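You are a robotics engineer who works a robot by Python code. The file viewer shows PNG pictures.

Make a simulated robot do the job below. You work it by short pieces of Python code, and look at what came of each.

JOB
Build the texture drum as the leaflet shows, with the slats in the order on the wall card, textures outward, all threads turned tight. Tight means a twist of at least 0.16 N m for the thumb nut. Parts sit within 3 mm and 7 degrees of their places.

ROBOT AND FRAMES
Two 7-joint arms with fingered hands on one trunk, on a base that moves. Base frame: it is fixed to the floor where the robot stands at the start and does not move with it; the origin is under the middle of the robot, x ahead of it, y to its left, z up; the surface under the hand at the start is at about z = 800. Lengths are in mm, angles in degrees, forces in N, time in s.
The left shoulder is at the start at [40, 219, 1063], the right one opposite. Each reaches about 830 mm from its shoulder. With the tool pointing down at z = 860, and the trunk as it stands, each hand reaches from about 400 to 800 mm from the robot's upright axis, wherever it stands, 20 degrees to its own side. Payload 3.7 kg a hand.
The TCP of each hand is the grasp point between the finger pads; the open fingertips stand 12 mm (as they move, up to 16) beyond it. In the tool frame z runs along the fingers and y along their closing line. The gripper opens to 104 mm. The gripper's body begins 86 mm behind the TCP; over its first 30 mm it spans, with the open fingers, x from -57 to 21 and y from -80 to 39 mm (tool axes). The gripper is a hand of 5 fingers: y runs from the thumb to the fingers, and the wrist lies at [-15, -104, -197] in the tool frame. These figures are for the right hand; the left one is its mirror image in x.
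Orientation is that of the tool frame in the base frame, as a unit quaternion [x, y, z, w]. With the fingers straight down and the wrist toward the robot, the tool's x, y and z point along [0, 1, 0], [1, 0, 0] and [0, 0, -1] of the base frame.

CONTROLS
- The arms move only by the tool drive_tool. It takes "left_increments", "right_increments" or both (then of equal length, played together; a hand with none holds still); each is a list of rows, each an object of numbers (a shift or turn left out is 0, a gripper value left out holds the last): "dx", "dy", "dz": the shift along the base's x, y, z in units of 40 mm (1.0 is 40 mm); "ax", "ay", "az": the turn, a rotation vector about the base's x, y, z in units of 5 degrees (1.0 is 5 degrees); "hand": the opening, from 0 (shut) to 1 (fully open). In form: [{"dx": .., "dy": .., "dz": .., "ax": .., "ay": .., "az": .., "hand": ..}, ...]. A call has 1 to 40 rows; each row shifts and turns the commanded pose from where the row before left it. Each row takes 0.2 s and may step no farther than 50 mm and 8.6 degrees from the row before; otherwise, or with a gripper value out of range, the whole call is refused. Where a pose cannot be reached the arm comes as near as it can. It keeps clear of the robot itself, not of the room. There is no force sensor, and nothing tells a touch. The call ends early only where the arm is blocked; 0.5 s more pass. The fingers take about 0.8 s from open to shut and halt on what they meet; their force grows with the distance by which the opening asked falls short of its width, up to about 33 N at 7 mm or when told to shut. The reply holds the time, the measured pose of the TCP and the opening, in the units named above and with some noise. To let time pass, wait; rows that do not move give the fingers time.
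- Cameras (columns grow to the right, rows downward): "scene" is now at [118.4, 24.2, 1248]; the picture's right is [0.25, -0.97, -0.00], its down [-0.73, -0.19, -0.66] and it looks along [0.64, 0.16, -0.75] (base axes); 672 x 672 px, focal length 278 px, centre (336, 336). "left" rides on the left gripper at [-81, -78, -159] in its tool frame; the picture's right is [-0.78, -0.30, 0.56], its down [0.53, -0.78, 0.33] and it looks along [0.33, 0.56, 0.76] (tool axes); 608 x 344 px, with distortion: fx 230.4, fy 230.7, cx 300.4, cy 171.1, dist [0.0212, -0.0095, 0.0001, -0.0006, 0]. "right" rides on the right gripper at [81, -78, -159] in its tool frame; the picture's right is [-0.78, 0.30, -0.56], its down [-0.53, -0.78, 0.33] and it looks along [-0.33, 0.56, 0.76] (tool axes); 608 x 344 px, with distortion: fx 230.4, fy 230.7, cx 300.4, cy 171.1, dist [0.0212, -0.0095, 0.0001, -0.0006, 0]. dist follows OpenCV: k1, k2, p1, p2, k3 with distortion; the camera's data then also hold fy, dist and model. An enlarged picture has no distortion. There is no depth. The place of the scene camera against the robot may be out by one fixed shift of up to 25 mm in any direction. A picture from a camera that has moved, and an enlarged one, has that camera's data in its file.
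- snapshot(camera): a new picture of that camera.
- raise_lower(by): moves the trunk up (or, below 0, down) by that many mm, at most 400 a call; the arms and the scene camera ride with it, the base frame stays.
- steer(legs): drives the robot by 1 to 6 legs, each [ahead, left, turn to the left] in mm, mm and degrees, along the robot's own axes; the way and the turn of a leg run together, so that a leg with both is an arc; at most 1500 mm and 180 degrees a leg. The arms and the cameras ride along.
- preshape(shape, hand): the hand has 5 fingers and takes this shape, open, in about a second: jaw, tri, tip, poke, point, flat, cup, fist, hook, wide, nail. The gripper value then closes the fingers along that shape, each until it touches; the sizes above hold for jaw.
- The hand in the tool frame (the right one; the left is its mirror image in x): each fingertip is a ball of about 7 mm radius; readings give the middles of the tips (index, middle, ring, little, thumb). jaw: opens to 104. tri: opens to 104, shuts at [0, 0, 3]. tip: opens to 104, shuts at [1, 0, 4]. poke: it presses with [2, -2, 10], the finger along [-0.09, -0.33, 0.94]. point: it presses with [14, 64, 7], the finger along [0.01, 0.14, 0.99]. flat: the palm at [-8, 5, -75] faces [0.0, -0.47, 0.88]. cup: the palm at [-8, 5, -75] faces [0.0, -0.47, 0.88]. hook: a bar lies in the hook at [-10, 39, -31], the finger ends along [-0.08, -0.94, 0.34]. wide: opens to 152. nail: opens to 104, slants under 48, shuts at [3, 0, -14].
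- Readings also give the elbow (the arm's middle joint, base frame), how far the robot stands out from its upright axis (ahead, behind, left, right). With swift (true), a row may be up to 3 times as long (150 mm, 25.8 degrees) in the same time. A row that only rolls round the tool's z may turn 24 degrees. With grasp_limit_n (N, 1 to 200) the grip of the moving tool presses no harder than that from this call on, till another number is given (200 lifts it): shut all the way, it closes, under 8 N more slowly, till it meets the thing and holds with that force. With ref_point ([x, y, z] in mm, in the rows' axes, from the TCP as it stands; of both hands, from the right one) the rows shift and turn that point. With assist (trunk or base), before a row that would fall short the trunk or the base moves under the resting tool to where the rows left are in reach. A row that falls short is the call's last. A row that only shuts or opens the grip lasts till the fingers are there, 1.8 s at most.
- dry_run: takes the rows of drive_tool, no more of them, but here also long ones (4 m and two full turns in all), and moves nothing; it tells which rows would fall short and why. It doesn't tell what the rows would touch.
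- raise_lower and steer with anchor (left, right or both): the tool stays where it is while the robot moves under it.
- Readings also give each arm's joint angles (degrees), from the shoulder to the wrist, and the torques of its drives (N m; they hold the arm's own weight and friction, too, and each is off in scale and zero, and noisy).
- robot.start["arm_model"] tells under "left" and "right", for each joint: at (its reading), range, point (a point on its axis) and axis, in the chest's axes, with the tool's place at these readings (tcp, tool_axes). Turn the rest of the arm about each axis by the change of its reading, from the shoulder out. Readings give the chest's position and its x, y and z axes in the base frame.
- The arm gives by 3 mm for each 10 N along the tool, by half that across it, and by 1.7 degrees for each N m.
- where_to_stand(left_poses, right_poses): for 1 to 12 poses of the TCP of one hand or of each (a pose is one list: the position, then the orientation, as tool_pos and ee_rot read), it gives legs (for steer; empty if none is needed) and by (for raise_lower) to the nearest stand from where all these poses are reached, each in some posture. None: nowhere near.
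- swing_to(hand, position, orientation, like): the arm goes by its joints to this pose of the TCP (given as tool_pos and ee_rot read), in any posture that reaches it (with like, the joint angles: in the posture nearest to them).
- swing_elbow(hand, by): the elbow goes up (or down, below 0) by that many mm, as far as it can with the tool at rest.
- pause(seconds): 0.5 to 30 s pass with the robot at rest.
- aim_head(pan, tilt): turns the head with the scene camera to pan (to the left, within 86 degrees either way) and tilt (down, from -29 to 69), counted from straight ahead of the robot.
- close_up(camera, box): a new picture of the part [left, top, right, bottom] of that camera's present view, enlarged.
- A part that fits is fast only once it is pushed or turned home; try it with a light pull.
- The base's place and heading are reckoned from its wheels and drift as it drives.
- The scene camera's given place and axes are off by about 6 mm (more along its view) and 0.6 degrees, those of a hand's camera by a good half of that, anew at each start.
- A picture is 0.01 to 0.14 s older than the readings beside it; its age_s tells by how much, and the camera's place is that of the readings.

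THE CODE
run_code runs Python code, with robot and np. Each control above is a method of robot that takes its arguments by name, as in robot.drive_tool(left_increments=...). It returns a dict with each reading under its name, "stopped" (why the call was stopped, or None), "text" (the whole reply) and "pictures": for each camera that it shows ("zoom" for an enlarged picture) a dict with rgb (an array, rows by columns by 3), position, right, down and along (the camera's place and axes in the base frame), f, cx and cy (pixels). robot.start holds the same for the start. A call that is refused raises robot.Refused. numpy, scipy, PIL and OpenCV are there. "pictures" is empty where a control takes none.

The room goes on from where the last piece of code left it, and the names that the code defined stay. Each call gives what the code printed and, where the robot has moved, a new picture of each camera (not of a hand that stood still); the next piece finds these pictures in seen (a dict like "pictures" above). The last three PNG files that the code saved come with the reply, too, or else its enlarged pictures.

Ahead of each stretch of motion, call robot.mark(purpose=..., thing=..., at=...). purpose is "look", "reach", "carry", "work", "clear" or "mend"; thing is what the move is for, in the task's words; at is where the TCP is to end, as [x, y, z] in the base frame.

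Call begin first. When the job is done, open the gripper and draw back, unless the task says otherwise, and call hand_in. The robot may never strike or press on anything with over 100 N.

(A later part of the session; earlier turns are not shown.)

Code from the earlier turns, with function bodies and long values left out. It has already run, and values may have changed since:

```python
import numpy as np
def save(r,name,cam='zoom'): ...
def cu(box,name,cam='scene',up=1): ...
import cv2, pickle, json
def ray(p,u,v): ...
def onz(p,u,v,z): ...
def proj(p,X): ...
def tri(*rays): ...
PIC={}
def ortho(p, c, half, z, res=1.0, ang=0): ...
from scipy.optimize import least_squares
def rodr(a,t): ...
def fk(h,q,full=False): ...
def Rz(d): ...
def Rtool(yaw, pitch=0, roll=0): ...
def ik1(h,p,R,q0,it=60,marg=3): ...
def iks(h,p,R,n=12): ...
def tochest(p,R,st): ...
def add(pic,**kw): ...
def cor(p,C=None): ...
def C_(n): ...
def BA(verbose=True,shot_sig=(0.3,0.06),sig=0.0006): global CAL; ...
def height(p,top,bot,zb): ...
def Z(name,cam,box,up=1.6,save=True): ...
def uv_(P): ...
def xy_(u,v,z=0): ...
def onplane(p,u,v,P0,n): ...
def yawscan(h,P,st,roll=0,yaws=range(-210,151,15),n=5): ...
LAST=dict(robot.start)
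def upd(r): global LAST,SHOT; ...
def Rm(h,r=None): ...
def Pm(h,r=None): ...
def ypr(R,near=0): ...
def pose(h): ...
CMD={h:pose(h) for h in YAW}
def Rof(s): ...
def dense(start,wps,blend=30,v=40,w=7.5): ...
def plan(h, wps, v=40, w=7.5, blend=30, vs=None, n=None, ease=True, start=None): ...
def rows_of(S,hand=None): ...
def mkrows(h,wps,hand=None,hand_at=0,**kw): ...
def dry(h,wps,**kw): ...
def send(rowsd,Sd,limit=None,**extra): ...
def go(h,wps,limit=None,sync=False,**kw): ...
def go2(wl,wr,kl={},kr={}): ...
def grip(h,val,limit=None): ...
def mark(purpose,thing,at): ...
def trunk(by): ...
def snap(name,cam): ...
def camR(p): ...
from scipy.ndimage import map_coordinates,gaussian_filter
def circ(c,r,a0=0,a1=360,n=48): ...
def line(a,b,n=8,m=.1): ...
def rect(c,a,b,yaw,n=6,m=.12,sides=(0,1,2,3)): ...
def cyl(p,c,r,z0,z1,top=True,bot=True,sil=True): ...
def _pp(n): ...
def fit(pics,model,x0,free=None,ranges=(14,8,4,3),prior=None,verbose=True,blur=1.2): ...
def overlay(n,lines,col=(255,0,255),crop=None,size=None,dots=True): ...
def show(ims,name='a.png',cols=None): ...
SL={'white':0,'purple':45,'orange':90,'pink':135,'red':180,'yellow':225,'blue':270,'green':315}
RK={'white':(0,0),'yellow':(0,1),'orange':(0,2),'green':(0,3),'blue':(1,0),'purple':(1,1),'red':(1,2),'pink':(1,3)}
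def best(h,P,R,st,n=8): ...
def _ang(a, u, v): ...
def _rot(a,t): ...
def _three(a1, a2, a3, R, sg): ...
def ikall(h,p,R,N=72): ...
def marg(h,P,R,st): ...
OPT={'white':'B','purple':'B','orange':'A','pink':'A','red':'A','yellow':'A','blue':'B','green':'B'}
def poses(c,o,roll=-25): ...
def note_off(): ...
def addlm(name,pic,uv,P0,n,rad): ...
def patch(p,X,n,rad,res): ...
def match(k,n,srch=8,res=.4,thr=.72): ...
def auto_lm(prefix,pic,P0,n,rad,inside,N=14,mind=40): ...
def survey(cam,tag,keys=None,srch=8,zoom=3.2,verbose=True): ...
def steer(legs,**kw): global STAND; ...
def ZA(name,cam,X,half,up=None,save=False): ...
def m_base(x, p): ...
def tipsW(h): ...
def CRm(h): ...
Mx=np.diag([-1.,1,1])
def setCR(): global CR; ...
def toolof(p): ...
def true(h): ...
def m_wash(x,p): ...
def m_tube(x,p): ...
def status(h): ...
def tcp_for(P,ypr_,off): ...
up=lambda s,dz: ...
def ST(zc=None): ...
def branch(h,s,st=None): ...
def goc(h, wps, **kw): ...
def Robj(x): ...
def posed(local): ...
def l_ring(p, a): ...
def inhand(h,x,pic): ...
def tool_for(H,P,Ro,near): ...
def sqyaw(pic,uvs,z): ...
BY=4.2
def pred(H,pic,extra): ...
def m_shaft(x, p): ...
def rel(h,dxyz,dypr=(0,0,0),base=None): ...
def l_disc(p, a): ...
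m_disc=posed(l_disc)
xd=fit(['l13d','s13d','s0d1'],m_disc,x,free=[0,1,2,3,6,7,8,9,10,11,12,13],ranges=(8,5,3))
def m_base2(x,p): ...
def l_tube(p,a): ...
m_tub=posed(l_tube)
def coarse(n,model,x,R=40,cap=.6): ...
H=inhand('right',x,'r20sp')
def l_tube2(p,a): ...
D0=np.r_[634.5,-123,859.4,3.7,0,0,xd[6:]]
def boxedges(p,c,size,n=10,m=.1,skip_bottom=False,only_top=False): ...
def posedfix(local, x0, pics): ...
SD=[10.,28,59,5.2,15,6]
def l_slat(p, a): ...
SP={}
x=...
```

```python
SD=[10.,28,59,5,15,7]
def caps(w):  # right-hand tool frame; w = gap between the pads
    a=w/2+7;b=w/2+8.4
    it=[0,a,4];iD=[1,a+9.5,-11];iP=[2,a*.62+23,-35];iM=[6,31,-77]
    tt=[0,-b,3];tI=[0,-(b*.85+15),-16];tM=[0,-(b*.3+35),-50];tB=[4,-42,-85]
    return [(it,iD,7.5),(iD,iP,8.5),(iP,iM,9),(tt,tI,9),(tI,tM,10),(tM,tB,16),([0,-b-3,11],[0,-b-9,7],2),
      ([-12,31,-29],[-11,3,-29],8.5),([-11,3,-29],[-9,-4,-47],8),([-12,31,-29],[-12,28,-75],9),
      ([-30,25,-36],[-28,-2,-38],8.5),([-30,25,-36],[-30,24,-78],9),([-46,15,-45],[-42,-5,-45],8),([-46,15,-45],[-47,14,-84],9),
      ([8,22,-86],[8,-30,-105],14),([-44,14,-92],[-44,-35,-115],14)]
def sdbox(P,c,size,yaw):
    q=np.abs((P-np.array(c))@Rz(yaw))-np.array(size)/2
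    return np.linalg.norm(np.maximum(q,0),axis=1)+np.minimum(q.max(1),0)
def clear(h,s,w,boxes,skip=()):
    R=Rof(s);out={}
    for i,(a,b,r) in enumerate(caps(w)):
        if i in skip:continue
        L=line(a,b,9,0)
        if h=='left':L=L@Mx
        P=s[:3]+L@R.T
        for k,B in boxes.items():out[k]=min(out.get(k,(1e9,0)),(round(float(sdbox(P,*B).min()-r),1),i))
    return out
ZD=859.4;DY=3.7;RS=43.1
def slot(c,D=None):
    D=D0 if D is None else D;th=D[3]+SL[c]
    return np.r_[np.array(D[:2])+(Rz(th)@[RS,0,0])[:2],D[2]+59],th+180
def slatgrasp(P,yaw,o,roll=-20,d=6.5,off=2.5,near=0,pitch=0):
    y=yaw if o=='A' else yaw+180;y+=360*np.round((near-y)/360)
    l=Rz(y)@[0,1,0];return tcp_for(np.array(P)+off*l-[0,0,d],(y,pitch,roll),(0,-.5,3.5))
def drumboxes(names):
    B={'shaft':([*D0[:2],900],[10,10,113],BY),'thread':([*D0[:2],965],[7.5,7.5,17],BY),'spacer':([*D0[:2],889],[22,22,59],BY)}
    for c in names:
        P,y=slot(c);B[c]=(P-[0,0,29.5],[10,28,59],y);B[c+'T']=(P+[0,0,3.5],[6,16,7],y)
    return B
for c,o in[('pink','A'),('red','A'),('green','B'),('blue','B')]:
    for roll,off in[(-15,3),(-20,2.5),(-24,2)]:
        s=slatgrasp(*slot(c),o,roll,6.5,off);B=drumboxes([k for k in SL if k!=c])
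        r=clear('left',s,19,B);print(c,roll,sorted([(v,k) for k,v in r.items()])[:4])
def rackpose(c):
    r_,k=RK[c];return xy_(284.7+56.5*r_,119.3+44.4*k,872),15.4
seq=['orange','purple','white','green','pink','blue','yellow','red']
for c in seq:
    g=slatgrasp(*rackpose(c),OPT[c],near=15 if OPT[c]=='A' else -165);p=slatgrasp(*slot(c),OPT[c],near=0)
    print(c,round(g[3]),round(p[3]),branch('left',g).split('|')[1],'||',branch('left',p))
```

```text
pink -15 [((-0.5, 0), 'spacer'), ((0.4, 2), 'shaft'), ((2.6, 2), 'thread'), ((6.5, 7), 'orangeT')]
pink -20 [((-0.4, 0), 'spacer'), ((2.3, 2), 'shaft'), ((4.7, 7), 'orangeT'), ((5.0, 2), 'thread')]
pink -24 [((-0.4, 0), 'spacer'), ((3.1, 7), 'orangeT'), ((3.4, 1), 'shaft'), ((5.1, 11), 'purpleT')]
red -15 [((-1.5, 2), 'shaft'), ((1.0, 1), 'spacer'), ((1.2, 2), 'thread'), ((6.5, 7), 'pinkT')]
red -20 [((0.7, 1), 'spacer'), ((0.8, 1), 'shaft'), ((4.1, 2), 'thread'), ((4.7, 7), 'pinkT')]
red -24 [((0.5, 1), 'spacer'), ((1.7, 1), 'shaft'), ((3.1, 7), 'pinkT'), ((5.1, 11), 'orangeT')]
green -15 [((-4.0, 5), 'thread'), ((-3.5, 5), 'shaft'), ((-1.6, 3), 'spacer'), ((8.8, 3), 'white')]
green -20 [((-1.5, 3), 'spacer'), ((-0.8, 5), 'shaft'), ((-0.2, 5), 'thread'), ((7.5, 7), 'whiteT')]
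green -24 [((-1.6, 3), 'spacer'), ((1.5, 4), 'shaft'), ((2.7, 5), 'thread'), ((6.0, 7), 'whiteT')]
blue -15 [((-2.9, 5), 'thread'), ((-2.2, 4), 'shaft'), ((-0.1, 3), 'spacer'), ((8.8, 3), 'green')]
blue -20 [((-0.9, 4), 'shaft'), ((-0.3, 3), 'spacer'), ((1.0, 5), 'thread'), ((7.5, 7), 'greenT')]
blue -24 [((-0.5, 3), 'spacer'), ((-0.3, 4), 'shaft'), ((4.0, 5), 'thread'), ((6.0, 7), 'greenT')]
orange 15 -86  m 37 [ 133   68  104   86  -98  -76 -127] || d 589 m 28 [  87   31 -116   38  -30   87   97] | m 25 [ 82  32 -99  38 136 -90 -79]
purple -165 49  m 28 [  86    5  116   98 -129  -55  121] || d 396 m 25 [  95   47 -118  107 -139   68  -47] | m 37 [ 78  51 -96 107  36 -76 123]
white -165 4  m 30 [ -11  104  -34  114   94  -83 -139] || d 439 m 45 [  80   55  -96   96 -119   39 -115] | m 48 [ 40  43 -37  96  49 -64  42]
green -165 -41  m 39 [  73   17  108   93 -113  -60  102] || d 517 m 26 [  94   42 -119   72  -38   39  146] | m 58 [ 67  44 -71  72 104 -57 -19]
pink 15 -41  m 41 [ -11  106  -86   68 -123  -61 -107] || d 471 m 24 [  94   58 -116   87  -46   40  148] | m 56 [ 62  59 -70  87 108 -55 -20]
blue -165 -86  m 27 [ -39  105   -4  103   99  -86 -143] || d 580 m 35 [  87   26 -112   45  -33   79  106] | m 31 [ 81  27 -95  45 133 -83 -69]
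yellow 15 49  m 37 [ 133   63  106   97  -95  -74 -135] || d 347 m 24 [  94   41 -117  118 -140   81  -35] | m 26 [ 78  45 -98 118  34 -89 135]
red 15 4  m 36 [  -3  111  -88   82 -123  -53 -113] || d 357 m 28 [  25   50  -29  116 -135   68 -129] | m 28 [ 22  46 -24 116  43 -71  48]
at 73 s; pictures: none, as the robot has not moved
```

```python
ROLL=-22
def gpose(c,P=None,yaw=None):
    P0,y0=rackpose(c);return slatgrasp(P0 if P is None else P,y0 if yaw is None else yaw,OPT[c],ROLL,6.5,3,near=15 if OPT[c]=='A' else -165)
def ppose(c): return slatgrasp(*slot(c),OPT[c],ROLL,6.5,3,near=0)
N=[30]
def nm(cam,what): N[0]+=1;return f'{cam[0]}{N[0]}{what}'
def l_slattop(p,a): # top part only (for the hand's own camera)
    return l_slat(p,a)
def fitslat(pics,x0,free=range(6),R=30,ranges=(6,4,3),prior=None,verbose=True):
    m=posedfix(l_slat,x0,pics)
    x=coarse(pics[0],m,x0,R=R) if R else x0
    return fit(pics,m,x,free=free,ranges=ranges,prior=prior,verbose=verbose)
def look_rack(c):
    P,y=rackpose(c);n=nm('left','rack');ZA(n,'left',P-[0,0,15],45)
    x=fitslat([n],np.r_[P,y,0,0,SD],free=[0,1,3]);print('vs map',x[:3]-P)
    return n,x
c='orange';g=gpose(c);p=ppose(c)
r=dry('left',[up(g,60),g,up(g,90),up(p,110),p],blend=5)
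if 'every row' in r['text']:
    mark('reach','orange slat',g)
    upd(robot.preshape(shape='tip',hand='left'))
    go('left',[up(g,75),up(g,22)],hand=0.25,blend=50,vs=[30,18]);print(LAST['left_fingertips'])
    n,x=look_rack(c);ZA('s31','scene',g[:3]+[0,0,25],60)
    show([overlay(n,posed(l_slat)(x,C_(n)))],'a.png');show([PIC['s31']['rgb']],'b.png')
```

```text
25 rows: every row is in reach
left fingertips at the last pose, as now bent (base frame): [[630.0, -109.0, 916.0], [647.0, -108.0, 909.0], [681.0, -69.0, 958.0], [694.0, -68.0, 960.0], [635.0, -49.0, 913.0]]
left true [220.63 280.73 890.51  15.23   0.02 -21.85] err [ 0.63  1.36 -0.23 -0.17  0.02  0.15] w 24.0 q [ 101.  138. -113.   85.  126.  -59.  -46.] elb [ -69.  109. 1151.] t 75.8
[[-0.5, 19.6, 3.8], [8.6, -4.3, -46.5], [25.2, -6.9, -56.1], [36.9, -8.4, -62.6], [0.1, -19.7, 2.4]]
fit [220.89 274.34 872.    15.43   0.     0.    10.    28.    59.     5.    15.     7.  ] n 105 med 0.71 in 0.78
vs map [ 0.23 -0.74  0.  ]
at 76 s; pictures: scene, left, a.png, b.png
```

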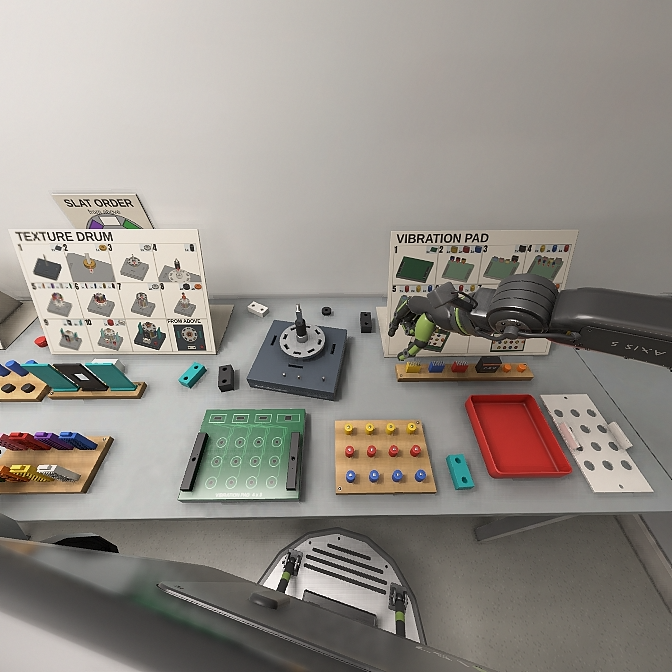

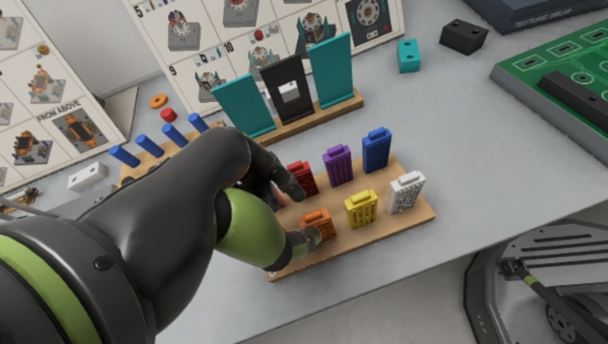

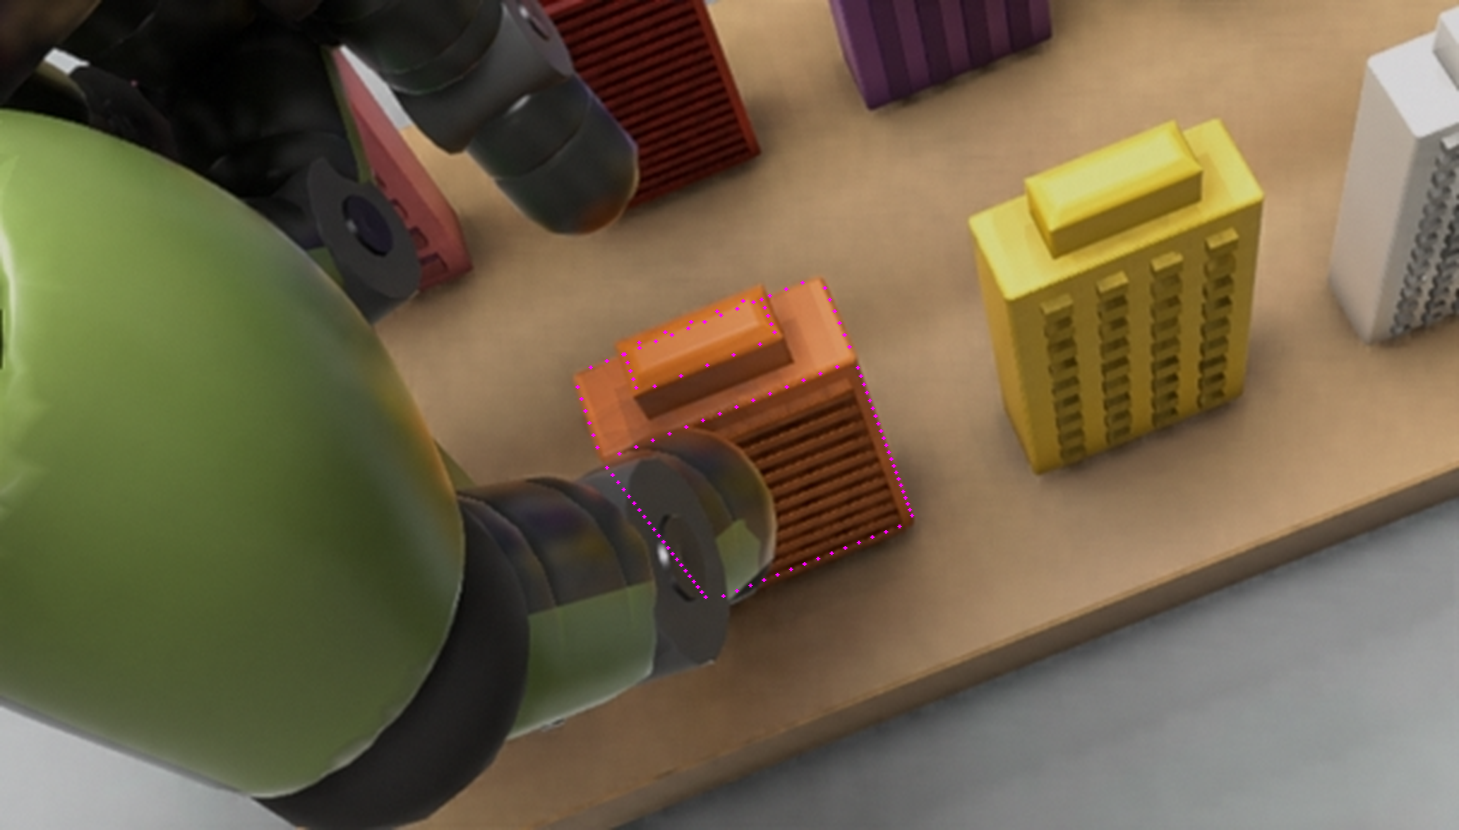

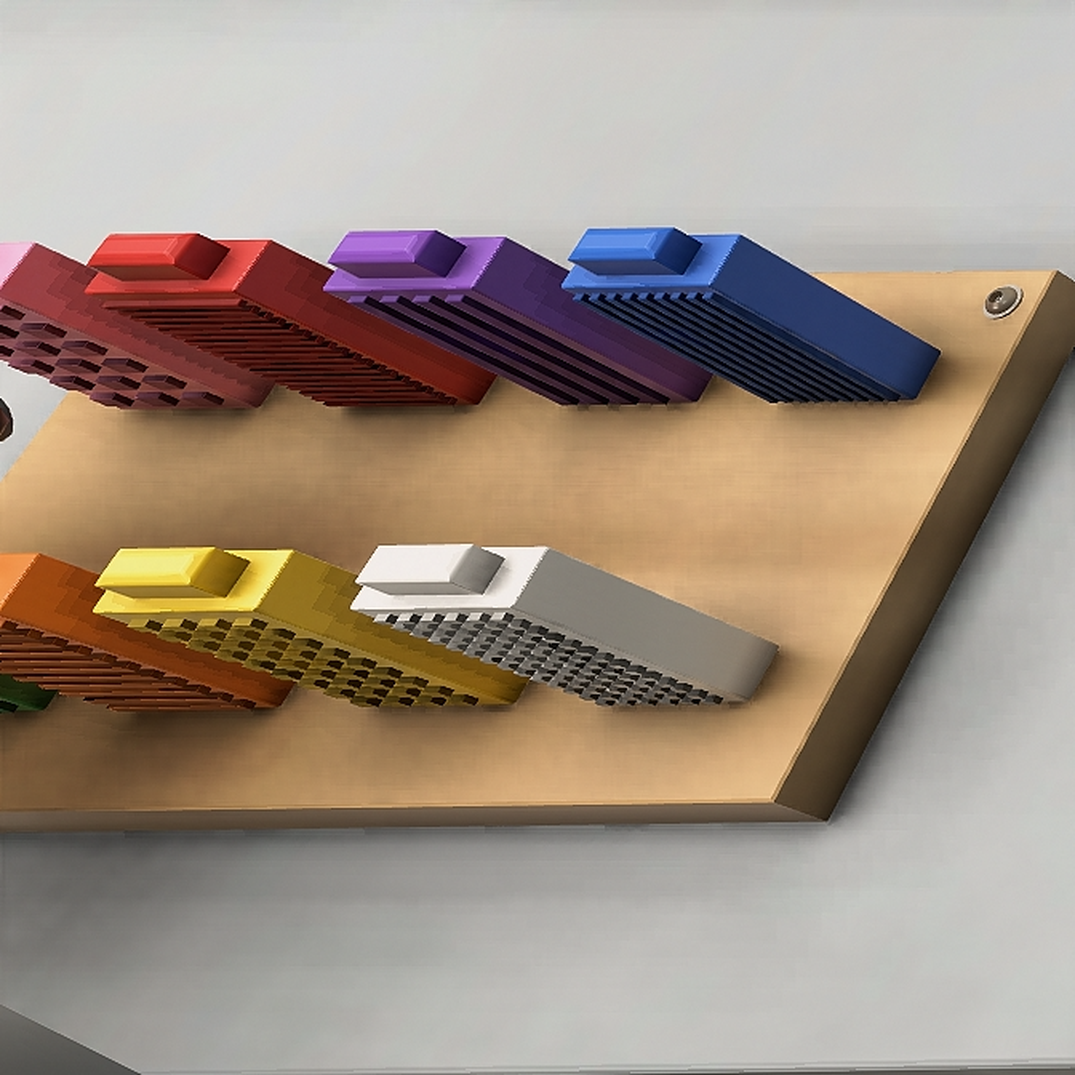

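```python
g=gpose(c,x[:3],x[3])
goc('left',[g],v=9)
grip('left',0,limit=22)
n=nm('left','grip');ZA(n,'left',x[:3]-[0,0,15],45)
x=fitslat([n],x,free=range(6),prior=[9,9,1,9,2,2]+[1]*6);H=inhand('left',x,n);print(H[0])
mark('carry','orange slat',ppose(c))
go('left',[up(CMD['left'],24)],v=7)
n2=nm('left','lift');ZA(n2,'left',x[:3]+[0,0,9],45)
x2=fitslat([n2],pred(H,n2,SD),free=range(6),prior=[9,9,2,9,9,9]+[1]*6);H=inhand('left',x2,n2);print(H[0],LAST['left_fingertips'])
ZA('s35','scene',x2[:3]-[0,0,25],60)
show([overlay(n,posed(l_slat)(x,C_(n)),crop=80,size=700),overlay(n2,posed(l_slat)(x2,C_(n2)),crop=80,size=700)],'a.png');show([PIC['s35']['rgb']],'b.png')
```

```text
left true [221.   278.98 871.09  15.22  -0.01 -21.78] err [ 1.41  1.72  2.11 -0.38  0.02  0.37] w 24.9 q [ 104.  138. -116.   84.  125.  -58.  -48.] elb [ -66.  103. 1140.] t 76.8
   miss [ 0.78  0.36  2.35 -0.21 -0.01  0.22]
left true [221.49 278.89 870.81  15.24   0.   -21.76] err [ 1.9   1.62  1.83 -0.37  0.02  0.4 ] w 4.5 q [ 104.  138. -116.   84.  125.  -58.  -48.] elb [ -66.  103. 1140.] t 78.3
[[-1.1, 7.8, 4.5], [8.7, -2.5, -52.6], [24.8, -7.5, -60.1], [35.0, -8.3, -66.0], [0.8, -11.2, 3.3]]
fit [224.54 276.79 871.7   17.15   0.11   0.75  10.    28.    59.     5.    15.     7.  ] n 103 med 0.64 in 0.73
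[-2.95  2.39  0.22]
left true [222.18 277.37 894.1   15.33   0.03 -22.31] err [ 2.59  0.11  1.12 -0.27  0.06 -0.16] w 4.3 q [ 101.  138. -112.   86.  126.  -59.  -45.] elb [ -68.  105. 1155.] t 79.5
fit [226.   275.59 894.75  18.28  -0.05   0.42  10.    28.    59.     5.    15.     7.  ] n 101 med 0.6 in 0.74
[-2.78  3.21  0.44] [[-1.1, 7.8, 4.5], [9.0, -2.0, -59.0], [25.8, -3.4, -65.8], [36.9, -5.0, -70.5], [0.8, -11.2, 3.3]]
at 80 s; pictures: scene, left, a.png, b.png
```

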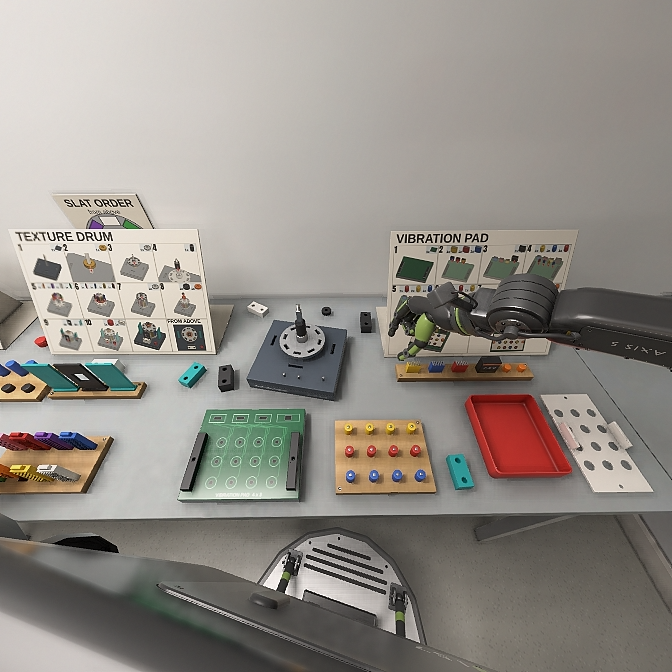

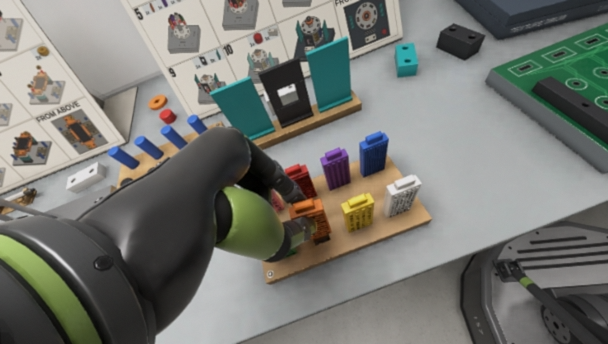

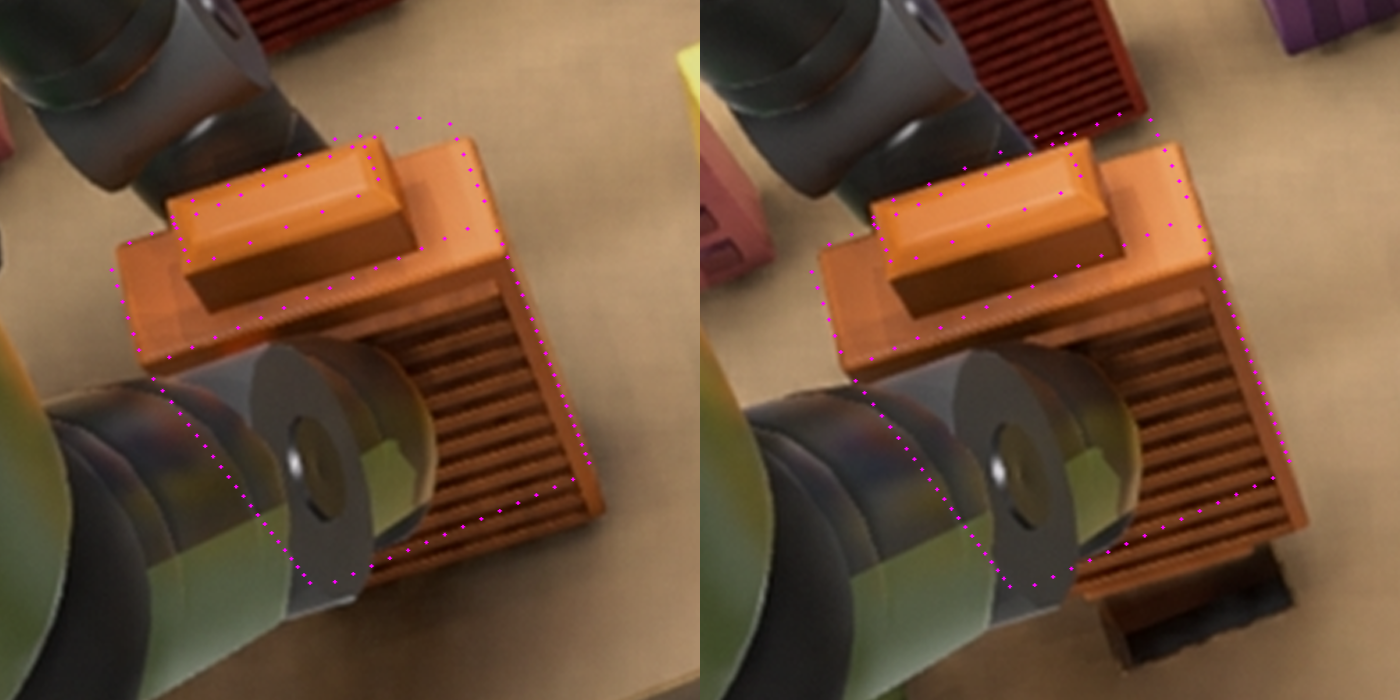

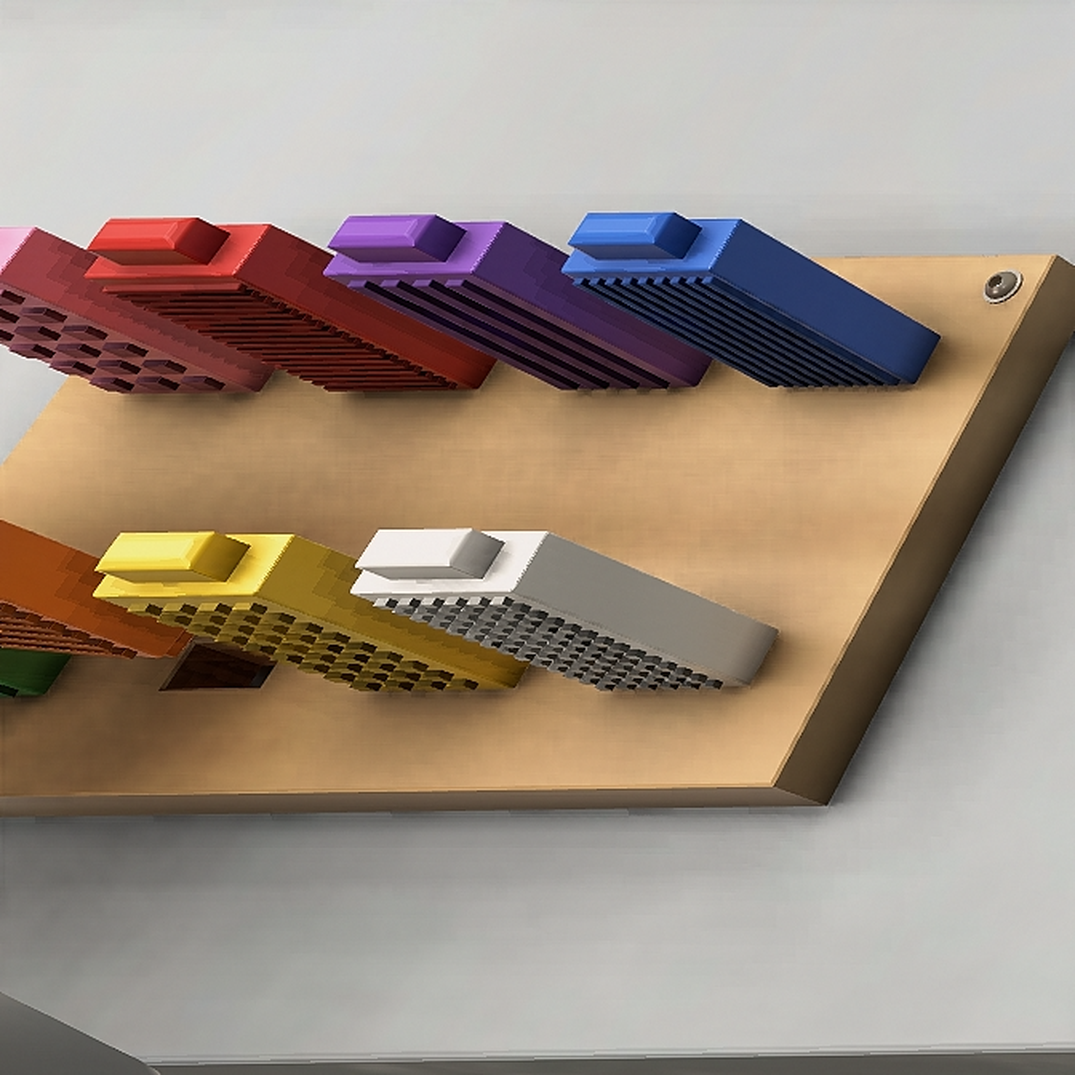

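```python
def l_slat(p,a,parts='tsb'):
    h=np.array(SD[:3])/2;o=p['position']-[0,0,-h[2]];vis={(k,s):s*o[k]>h[k] for k in range(3) for s in(1,-1)}
    c=np.array([0,0,-a[2]/2]);hh=np.array(a[:3])/2;L=[]
    for k in range(3):
        b,d=[j for j in range(3) if j!=k]
        for sb in(1,-1):
            for sd in(1,-1):
                if not(vis[b,sb] or vis[d,sd]):continue
                kind='s' if k==2 else('t' if sd==1 else 'b')
                if kind not in parts:continue
                e0=np.zeros(3);e0[b]=sb*hh[b];e0[d]=sd*hh[d];e1=e0.copy();e0[k]=-hh[k];e1[k]=hh[k]
                if kind=='t' and k==1 and not vis[0,sb]:
                    L+=[line(c+e0,c+e0+[0,5,0],4,.15),line(c+e1,c+e1-[0,5,0],4,.15)];continue
                L.append(line(c+e0,c+e1,[7,16,22][k],[.15,.07,.04][k]))
    if 't' in parts:
        sx=1 if o[0]>0 else -1
        L+=rect([0,0,a[5]],a[3],a[4],0,n=6,sides=(0,2))+[line([s*a[3]/2,-a[4]/2,a[5]],[s*a[3]/2,a[4]/2,a[5]],10) for s in(1,-1)]
        if abs(o[0])>25:L.append(line([sx*a[3]/2,-a[4]/2,0],[sx*a[3]/2,a[4]/2,0],10))
    return L
SD=[10.,28,59,6,16,6]
n0=[k for k in PIC if k.endswith('rack') and k[0]=='l'][-1];print(n0)
P,y=rackpose('yellow');x0=np.r_[P+[.2,-.7,0],y,0,0,SD]
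x0=fit([n0],posedfix(l_slat,x0,[n0]),x0,free=[0,1,3],ranges=(10,6,3))
xy=fit([n0],posedfix(l_slat,x0,[n0]),x0,free=[0,1,3,6,7,8,9,10,11],ranges=(6,3))
def fitslat(pics,x0,free=range(6),R=14,ranges=(6,4,3),prior=None,verbose=True):
    x=np.array(x0,float)
    if R:
        mt=posedfix(lambda p,a:l_slat(p,a,'t'),x0,pics);x=coarse(pics[0],mt,x,R=R);x=fit(pics[:1],mt,x,free=[0,1,3],ranges=(5,3),verbose=False)
    return fit(pics,posedfix(l_slat,x0,pics),x,free=free,ranges=ranges,prior=prior,verbose=verbose)
t,R=toolof(PIC[n]);x0=np.r_[220.89+1.1,274.34+.3,872+1,15.4,0,0,SD]
x=fitslat([n],x0,prior=[9,9,1,9,2,2]+[1]*6,R=20);H=inhand('left',x,n);print(H[0])
x2=fitslat([n2],pred(H,n2,SD),prior=[9,9,1,9,9,9]+[1]*6);H=inhand('left',x2,n2);print(H[0])
show([overlay(n0,posed(l_slat)(xy,C_(n0)),crop=40,size=500),overlay(n,posed(l_slat)(x,C_(n)),crop=40,size=500),overlay(n2,posed(l_slat)(x2,C_(n2)),crop=40,size=500)],'a.png')
```

```text
l31rack
fit [232.58 231.34 872.    15.49   0.     0.    10.    28.    59.     6.    16.     6.  ] n 166 med 0.56 in 0.81
fit [232.54 231.35 872.    15.44   0.     0.    10.02  27.99  59.99   5.35  16.53   6.79] n 164 med 0.3 in 0.96
fit [223.46 276.1  872.85  13.6    0.46  -0.01  10.    28.    59.     6.    16.     6.  ] n 124 med 0.58 in 0.85
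[-3.73  1.17 -0.71]
fit [224.13 274.56 896.55  13.79   0.39  -0.22  10.    28.    59.     6.    16.     6.  ] n 154 med 0.43 in 0.83
[-3.92  1.14 -1.04]
at 80 s; pictures: a.png
```

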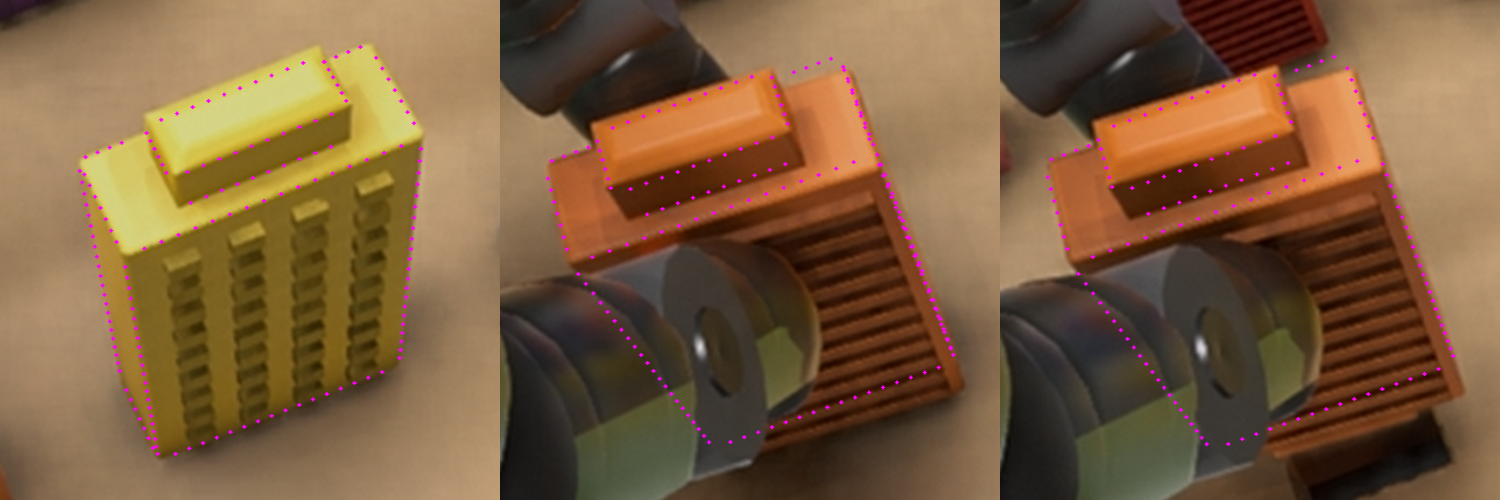

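```python
SD=[10.,28,60,5.5,16.3,6.8]
HUE={'orange':(11,7),'yellow':(27,6),'red':(0,7),'pink':(170,9),'purple':(140,14),'blue':(110,10),'green':(65,14)}
def cmask(p,c):
    k=('mask',c)
    if k in p:return p[k]
    im=cv2.GaussianBlur(p['rgb'],(0,0),1.0);hsv=cv2.cvtColor(im,cv2.COLOR_RGB2HSV).astype(np.float32)
    if c=='white':m=np.clip((hsv[...,2]-60)/160,0,1)*np.clip((70-hsv[...,1])/40,0,1)
    else:
        h0,w=HUE[c];dh=np.abs((hsv[...,0]-h0+90)%180-90)
        s0={'orange':105,'yellow':105,'pink':55,'purple':60}.get(c,80)
        m=np.clip((w+3-dh)/4,0,1)*np.clip((hsv[...,1]-s0+25)/60,0,1)*np.clip((hsv[...,2]-18)/20,0,1)
    return m
def sil_lines(o,a,bt):
    hh=np.array(a[:3])/2;c=np.array([0,0,-a[2]/2]);vis={(k,s):s*(o-c)[k]>hh[k] for k in range(3) for s in(1,-1)};L=[]
    for k in range(3):
        b,d=[j for j in range(3) if j!=k]
        for sb in(1,-1):
            for sd in(1,-1):
                if vis[b,sb]==vis[d,sd]:continue
                e0=np.zeros(3);e0[b]=sb*hh[b];e0[d]=sd*hh[d];e1=e0.copy();e0[k]=-hh[k];e1[k]=hh[k]
                if k==1 and sd==1: L+=[line(c+e0,c+e0+[0,4.5,0],4,.2),line(c+e1,c+e1-[0,4.5,0],4,.2)]
                elif k==1 and bt: L+=[line(c+e0,c+e0+[0,4.5,0],5,.2),line(c+e1,c+e1-[0,4.5,0],5,.2)]
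                else:L.append(line(c+e0,c+e1,[7,20,22][k],[.15,.05,.04][k]))
    return L
def fitsil(pics,x0,c,free=range(6),ranges=(30,18,10,5),prior=(3,3,1.5,5,5,5),verbose=True,x_prior=None,bt=False):
    P=[_pp(n) for n in pics];x=np.array(x0,float);free=list(free);xp=np.array(x0 if x_prior is None else x_prior,float)
    M=[gaussian_filter(cmask(p,c),1.0) for p in P]
    LL=[sil_lines(Robj(x).T@(p['position']-x[:3]),x[6:],bt) for p in P]
    for rg in ranges:
        T=[]
        for p,g,L in zip(P,M,LL):
            R=Robj(x);cen=proj(p,x[:3]+R@[0,0,-30]);uv=[];nn=[]
            for l in L:
                q=proj(p,l@R.T+x[:3]);t=q[-1]-q[0];t/=np.linalg.norm(t);n_=np.array([-t[1],t[0]]);n_*=np.sign(n_@(q.mean(0)-cen))
                uv.append(q);nn.append(np.tile(n_,(len(q),1)))
            uv=np.vstack(uv);nn=np.vstack(nn);s=np.arange(-rg-3,rg+3.01,.5)
            Q=uv[:,None]+s[None,:,None]*nn[:,None];I=map_coordinates(g,[Q[...,1],Q[...,0]],order=1,mode='nearest')
            D=(I[:,:-12]+I[:,3:-9]-I[:,9:-3]-I[:,12:])/2;ss=s[6:-6]
            k=(D*np.exp(-.5*(ss/(rg*1.3))**2)).argmax(1);mag=D[np.arange(len(k)),k]
            ok=(mag>.25)&(k>0)&(k<len(ss)-1)&(uv.min(1)>3)&(uv[:,0]<g.shape[1]-4)&(uv[:,1]<g.shape[0]-4)
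            T.append((np.vstack(L),uv+ss[k][:,None]*nn,nn,ok))
        def res(y):
            z=x.copy();z[free]=y;R=Robj(z)
            return np.concatenate([(((proj(p,t[0]@R.T+z[:3])-t[1])*t[2]).sum(1))[t[3]] for p,t in zip(P,T)]+[2*((z-xp)[:6]/np.array(prior))[free]])
        s=least_squares(res,x[free],loss='cauchy',f_scale=max(1.2,rg/4));x[free]=s.x
    if verbose:print('sil',x[:6],'n',[int(t[3].sum()) for t in T],'med',round(float(np.median(np.abs(s.fun))),2))
    return x
def inhand_slat(n,x0,c,zs=1.0):
    x=fitsil([n],x0,c,prior=(3,3,zs,5,5,5))
    return fit([n],posedfix(l_slat,x,[n]),x,free=range(6),ranges=(3,2.5),prior=[1,1,.4,2,1,1]+[1]*6)
x=inhand_slat(n,x0,'orange');H=inhand('left',x,n);print(H[0])
x2=inhand_slat(n2,pred(H,n2,SD),'orange');H=inhand('left',x2,n2);print(H[0])
mk=(cmask(C_(n2),'orange')*255).astype(np.uint8)
show([overlay(n,posed(l_slat)(x,C_(n)),crop=40,size=500),overlay(n2,posed(l_slat)(x2,C_(n2)),crop=40,size=500),np.dstack([cv2.resize(mk[165:665,480:980],(500,500))]*3)],'a.png')
```

```text
sil [219.42 274.04 880.93  10.88  -0.     1.72] n [54] med 0.52
fit [220.48 274.55 878.56  11.11   0.09   1.98  10.    28.    59.     6.    16.     6.  ] n 153 med 0.69 in 0.84
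[-6.51 -2.12 -5.75]
sil [221.82 273.42 901.04  11.12  -0.02   2.83] n [50] med 0.39
fit [222.03 273.53 899.98  10.79   0.15   2.69  10.    28.    60.     5.5   16.3    6.8 ] n 158 med 0.37 in 0.94
[-5.63 -1.15 -4.05]
at 80 s; pictures: a.png
```

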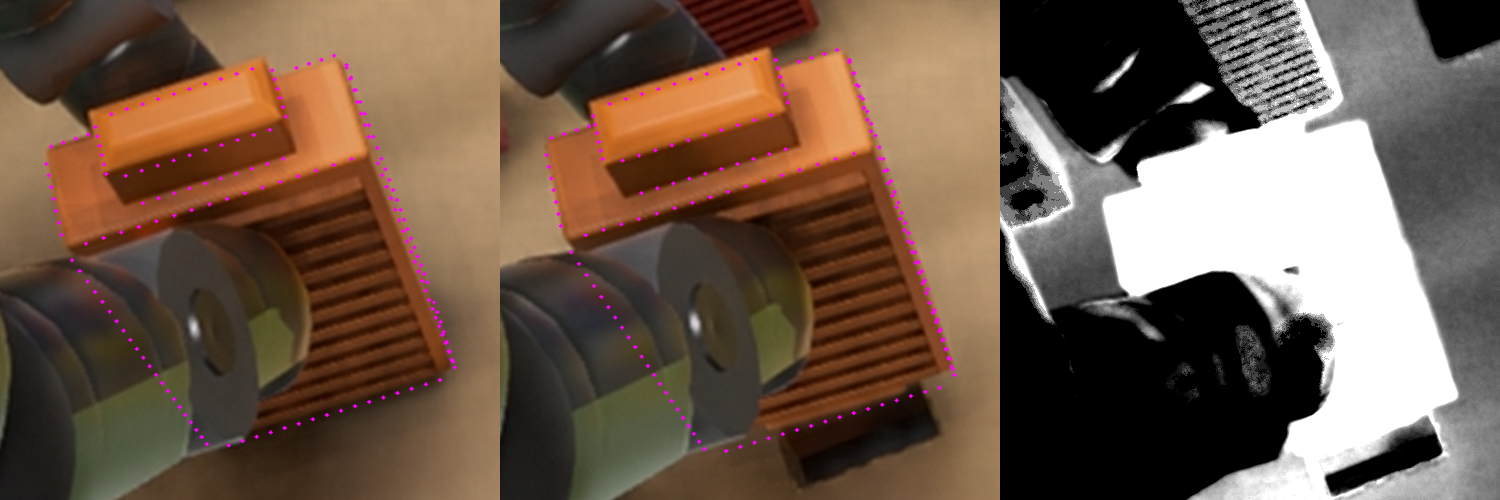

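```python
def fitsil(pics,x0,c,free=range(6),ranges=(30,18,10,5),prior=(3,3,1.5,5,5,5),verbose=True,x_prior=None,bt=False):
    P=[_pp(n) for n in pics];x=np.array(x0,float);free=list(free);xp=np.array(x0 if x_prior is None else x_prior,float)
    M=[gaussian_filter(cmask(p,c),1.0) for p in P];dil=np.full(len(P),1.5)
    LL=[sil_lines(Robj(x).T@(p['position']-x[:3]),x[6:],bt) for p in P]
    for rg in ranges:
        T=[]
        for p,g,L,dl in zip(P,M,LL,dil):
            R=Robj(x);cen=proj(p,x[:3]+R@[0,0,-30]);uv=[];nn=[]
            for l in L:
                q=proj(p,l@R.T+x[:3]);t=q[-1]-q[0];t/=np.linalg.norm(t);n_=np.array([-t[1],t[0]]);n_*=np.sign(n_@(q.mean(0)-cen))
                uv.append(q+dl*n_);nn.append(np.tile(n_,(len(q),1)))
            uv=np.vstack(uv);nn=np.vstack(nn);s=np.arange(-rg-3,rg+3.01,.5)
            Q=uv[:,None]+s[None,:,None]*nn[:,None];I=map_coordinates(g,[Q[...,1],Q[...,0]],order=1,mode='nearest')
            D=(I[:,:-12]+I[:,3:-9]-I[:,9:-3]-I[:,12:])/2;ss=s[6:-6]
            k=(D*np.exp(-.5*(ss/(rg*1.3))**2)).argmax(1);mag=D[np.arange(len(k)),k]
            ok=(mag>.25)&(k>0)&(k<len(ss)-1)&(uv.min(1)>3)&(uv[:,0]<g.shape[1]-4)&(uv[:,1]<g.shape[0]-4)
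            T.append((np.vstack(L),uv+ss[k][:,None]*nn,nn,ok))
        nf=len(free)
        def res(y):
            z=x.copy();z[free]=y[:nf];R=Robj(z);fs=max(1.2,rg/4)
            r=np.concatenate([(((proj(p,t[0]@R.T+z[:3])-t[1])*t[2]).sum(1)+dl)[t[3]] for p,t,dl in zip(P,T,y[nf:])])
            r=np.sign(r)*fs*np.sqrt(np.log1p((r/fs)**2))
            return np.concatenate([r,2*((z-xp)[:6]/np.array(prior))[free],2*(y[nf:]-1.5)])
        s=least_squares(res,np.r_[x[free],dil]);x[free]=s.x[:nf];dil=s.x[nf:]
    if verbose:print('sil',x[:6],'n',[int(t[3].sum()) for t in T],'med',round(float(np.median(np.abs(s.fun))),2),'dil',dil)
    return x
def inhand_slat(n,x0,c):
    x=fitsil([n],x0,c,free=[0,1,3,4,5])
    return fit([n],posedfix(l_slat,x,[n]),x,free=[0,1,3,4,5],ranges=(3,2.5),prior=[1,1,.4,2,1,1]+[1]*6)
x0[6:]=SD;x0[2]=873
x=inhand_slat(n,x0,'orange');H=inhand('left',x,n);print(H[0])
x2=inhand_slat(n2,pred(H,n2,SD),'orange');H=inhand('left',x2,n2);print(H[0])
show([overlay(n,posed(l_slat)(x,C_(n)),crop=40,size=500),overlay(n2,posed(l_slat)(x2,C_(n2)),crop=40,size=500)],'a.png')
def slot(c,D=None):
    D=D0 if D is None else D;th=D[3]+SL[c]
    return np.r_[np.array(D[:2])+(Rz(th)@[RS,0,0])[:2],D[2]+60],th+180
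def place_pose(c,H,dz):
    P,y=slot(c);return tool_for(H,P+[0,0,dz],Rz(y),ppose(c)[3])
s=place_pose(c,H,13);print(s)
def carry_path(c,s):
    cur=CMD['left'];a=cur.copy();a[2]=975
    b=s.copy();b[2]=1010 if len(DONE) else 985;b[:2]+=(a[:2]-s[:2])*.06
    return [a,b,up(s,45),s]
DONE=[]
w=carry_path(c,s);dry('left',w)
```

```text
sil [222.29 275.36 873.    13.38   0.09   1.88] n [53] med 0.58 dil [3.15]
fit [222.58 275.54 873.    12.08   0.1    2.11  10.    28.    60.     5.5   16.3    6.8 ] n 154 med 0.47 in 0.86
[-4.08  0.17 -0.73]
sil [223.72 274.33 896.33  11.01  -0.16   3.05] n [50] med 0.39 dil [2.77]
fit [223.54 274.32 896.33  11.    -0.16   2.56  10.    28.    60.     5.5   16.3    6.8 ] n 164 med 0.66 in 0.92
[-3.91  0.5  -0.8 ]
[634.92 -79.13 930.13 -81.96   2.54 -22.83]
18 rows: every row is in reach
left fingertips at the last pose, as now bent (base frame): [[636.0, -87.0, 929.0], [668.0, -70.0, 983.0], [685.0, -65.0, 983.0], [697.0, -62.0, 982.0], [635.0, -68.0, 929.0]]
at 80 s; pictures: scene, a.png
```

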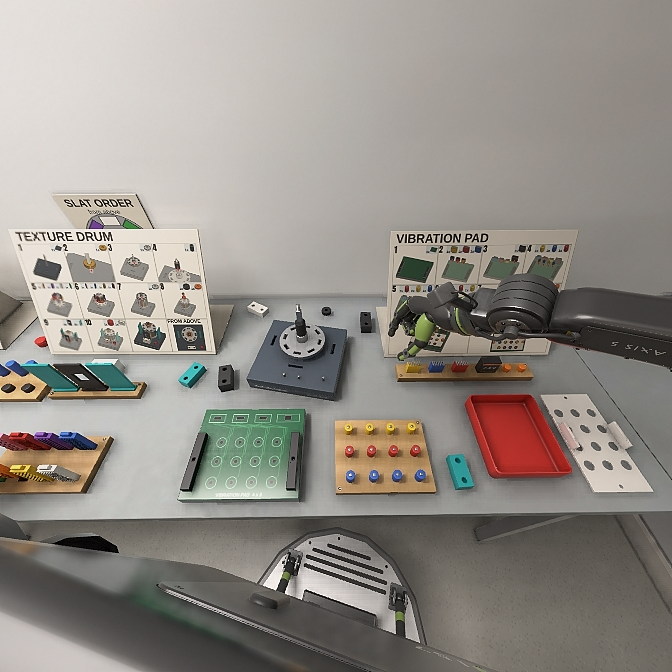

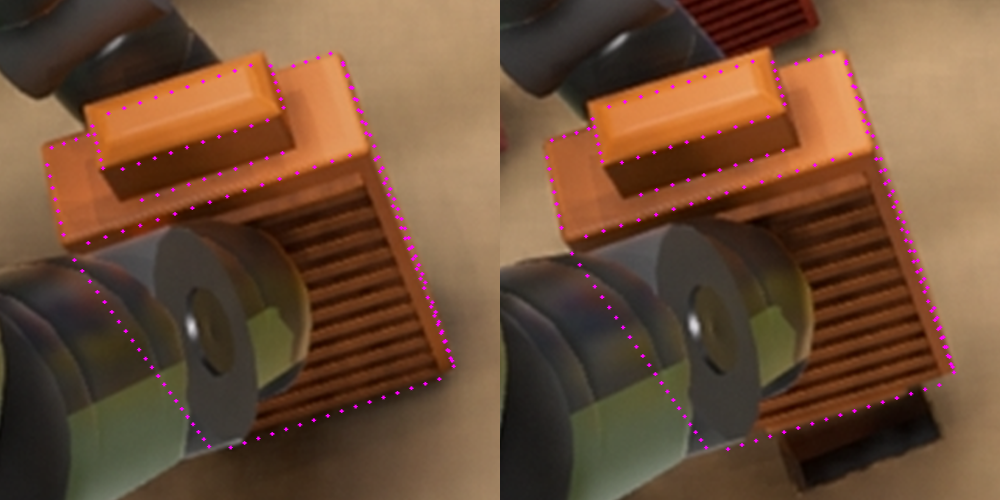

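```python
mark('carry','orange slat',place_pose(c,H,0))
go('left',w,blend=[60,60,20],vs=[30,42,25,12])
def shifted(n,d):
    p=C_(n);p['position']=p['position']-d;return p
def drum_views(P,cams=('left','right','scene'),half=48,verbose=True):
    # pictures of point P, each camera shifted so that the lower disc stands at D0
    V={};DYs=[]
    for cam in cams:
        nd=nm(cam,'disc');ZA(nd,cam,D0[:3],70)
        d=fit([nd],m_disc_low,D0,free=[0,1,2,3],ranges=(14,8,4,3),prior=[1,1,.6,.3]+[1]*10,verbose=False)
        n=nm(cam,'slat');ZA(n,cam,P,half)
        V[cam]=shifted(n,d[:3]-D0[:3]);V[cam+'_d']=shifted(nd,d[:3]-D0[:3]);DYs.append(d[3])
        if verbose:print(cam,'disc',d[:3]-D0[:3],round(d[3],2))
    V['yaw']=np.median(DYs);return V
def l_disc_low(p,a):
    L=[circ([0,0,0],a[0],n=90)]
    for k in range(8):L+=rect(Rz(45*k)@[a[1],0,0],a[2],a[3],45*k)
    return L
m_disc_low=posed(l_disc_low)
def measure_slat(c,H,cams=('left','right','scene')):
    n=nm('left','t');snap(n,'left');x0=pred(H,n,SD)
    V=drum_views(x0[:3]-[0,0,35],cams)
    x0[:3]+=V['left']['position']-cor(PIC[n])['position']
    return V,x0
V,x0=measure_slat(c,H);print('pred',x0[:6])
pics=[V[k] for k in('left','right','scene')]
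x=fitsil(pics,x0,c,bt=True,prior=(2,2,1.5,3,3,3))
x=fit(pics,posedfix(l_slat,x,pics),x,free=range(6),ranges=(3,2.5),prior=[1,1,1,2,1,1]+[1]*6)
def slot_lines(c,D=None):
    P,y=slot(c,D);return rect([P[0],P[1],ZD],8.67,18.62,y)
def show_slat(V,x,c,cams=('left','right','scene')):
    show([overlay(V[k],posed(l_slat)(x,V[k])+slot_lines(c),crop=40,size=640) for k in cams],'a.png')
show_slat(V,x,c)
P,y=slot(c);print('tenon tip - slot',x[:3]+Robj(x)@[0,0,-66.8]-[P[0],P[1],ZD],'yaw',(x[3]-y+180)%360-180)
```

```text
left true [636.85 -78.61 930.24 -81.88   2.67 -22.96] err [ 1.93  0.52  0.11  0.08  0.13 -0.13] w 4.3 q [ 82.  35. -97.  39. 138. -91. -75.] elb [ 422.   47. 1165.] t 84.9
left disc [ 1.5  -1.39 -1.19] 3.46
right disc [ 0.86 -0.88  0.77] 3.58
scene disc [-0.03  0.27  0.36] 3.42
pred [632.15 -78.08 933.71 -86.23  -0.14   0.11]
sil [631.49 -75.93 936.38 -81.63  -0.95   0.13] n [47, 44, 64] med 0.5 dil [1.18 1.19 2.19]
fit [631.51 -76.01 936.2  -83.54  -0.82   0.25  10.    28.    60.     5.5   16.3    6.8 ] n 385 med 0.72 in 0.83
tenon tip - slot [-0.5   3.03 10.  ] yaw 2.760381078013438
at 85 s; pictures: scene, left, a.png
```

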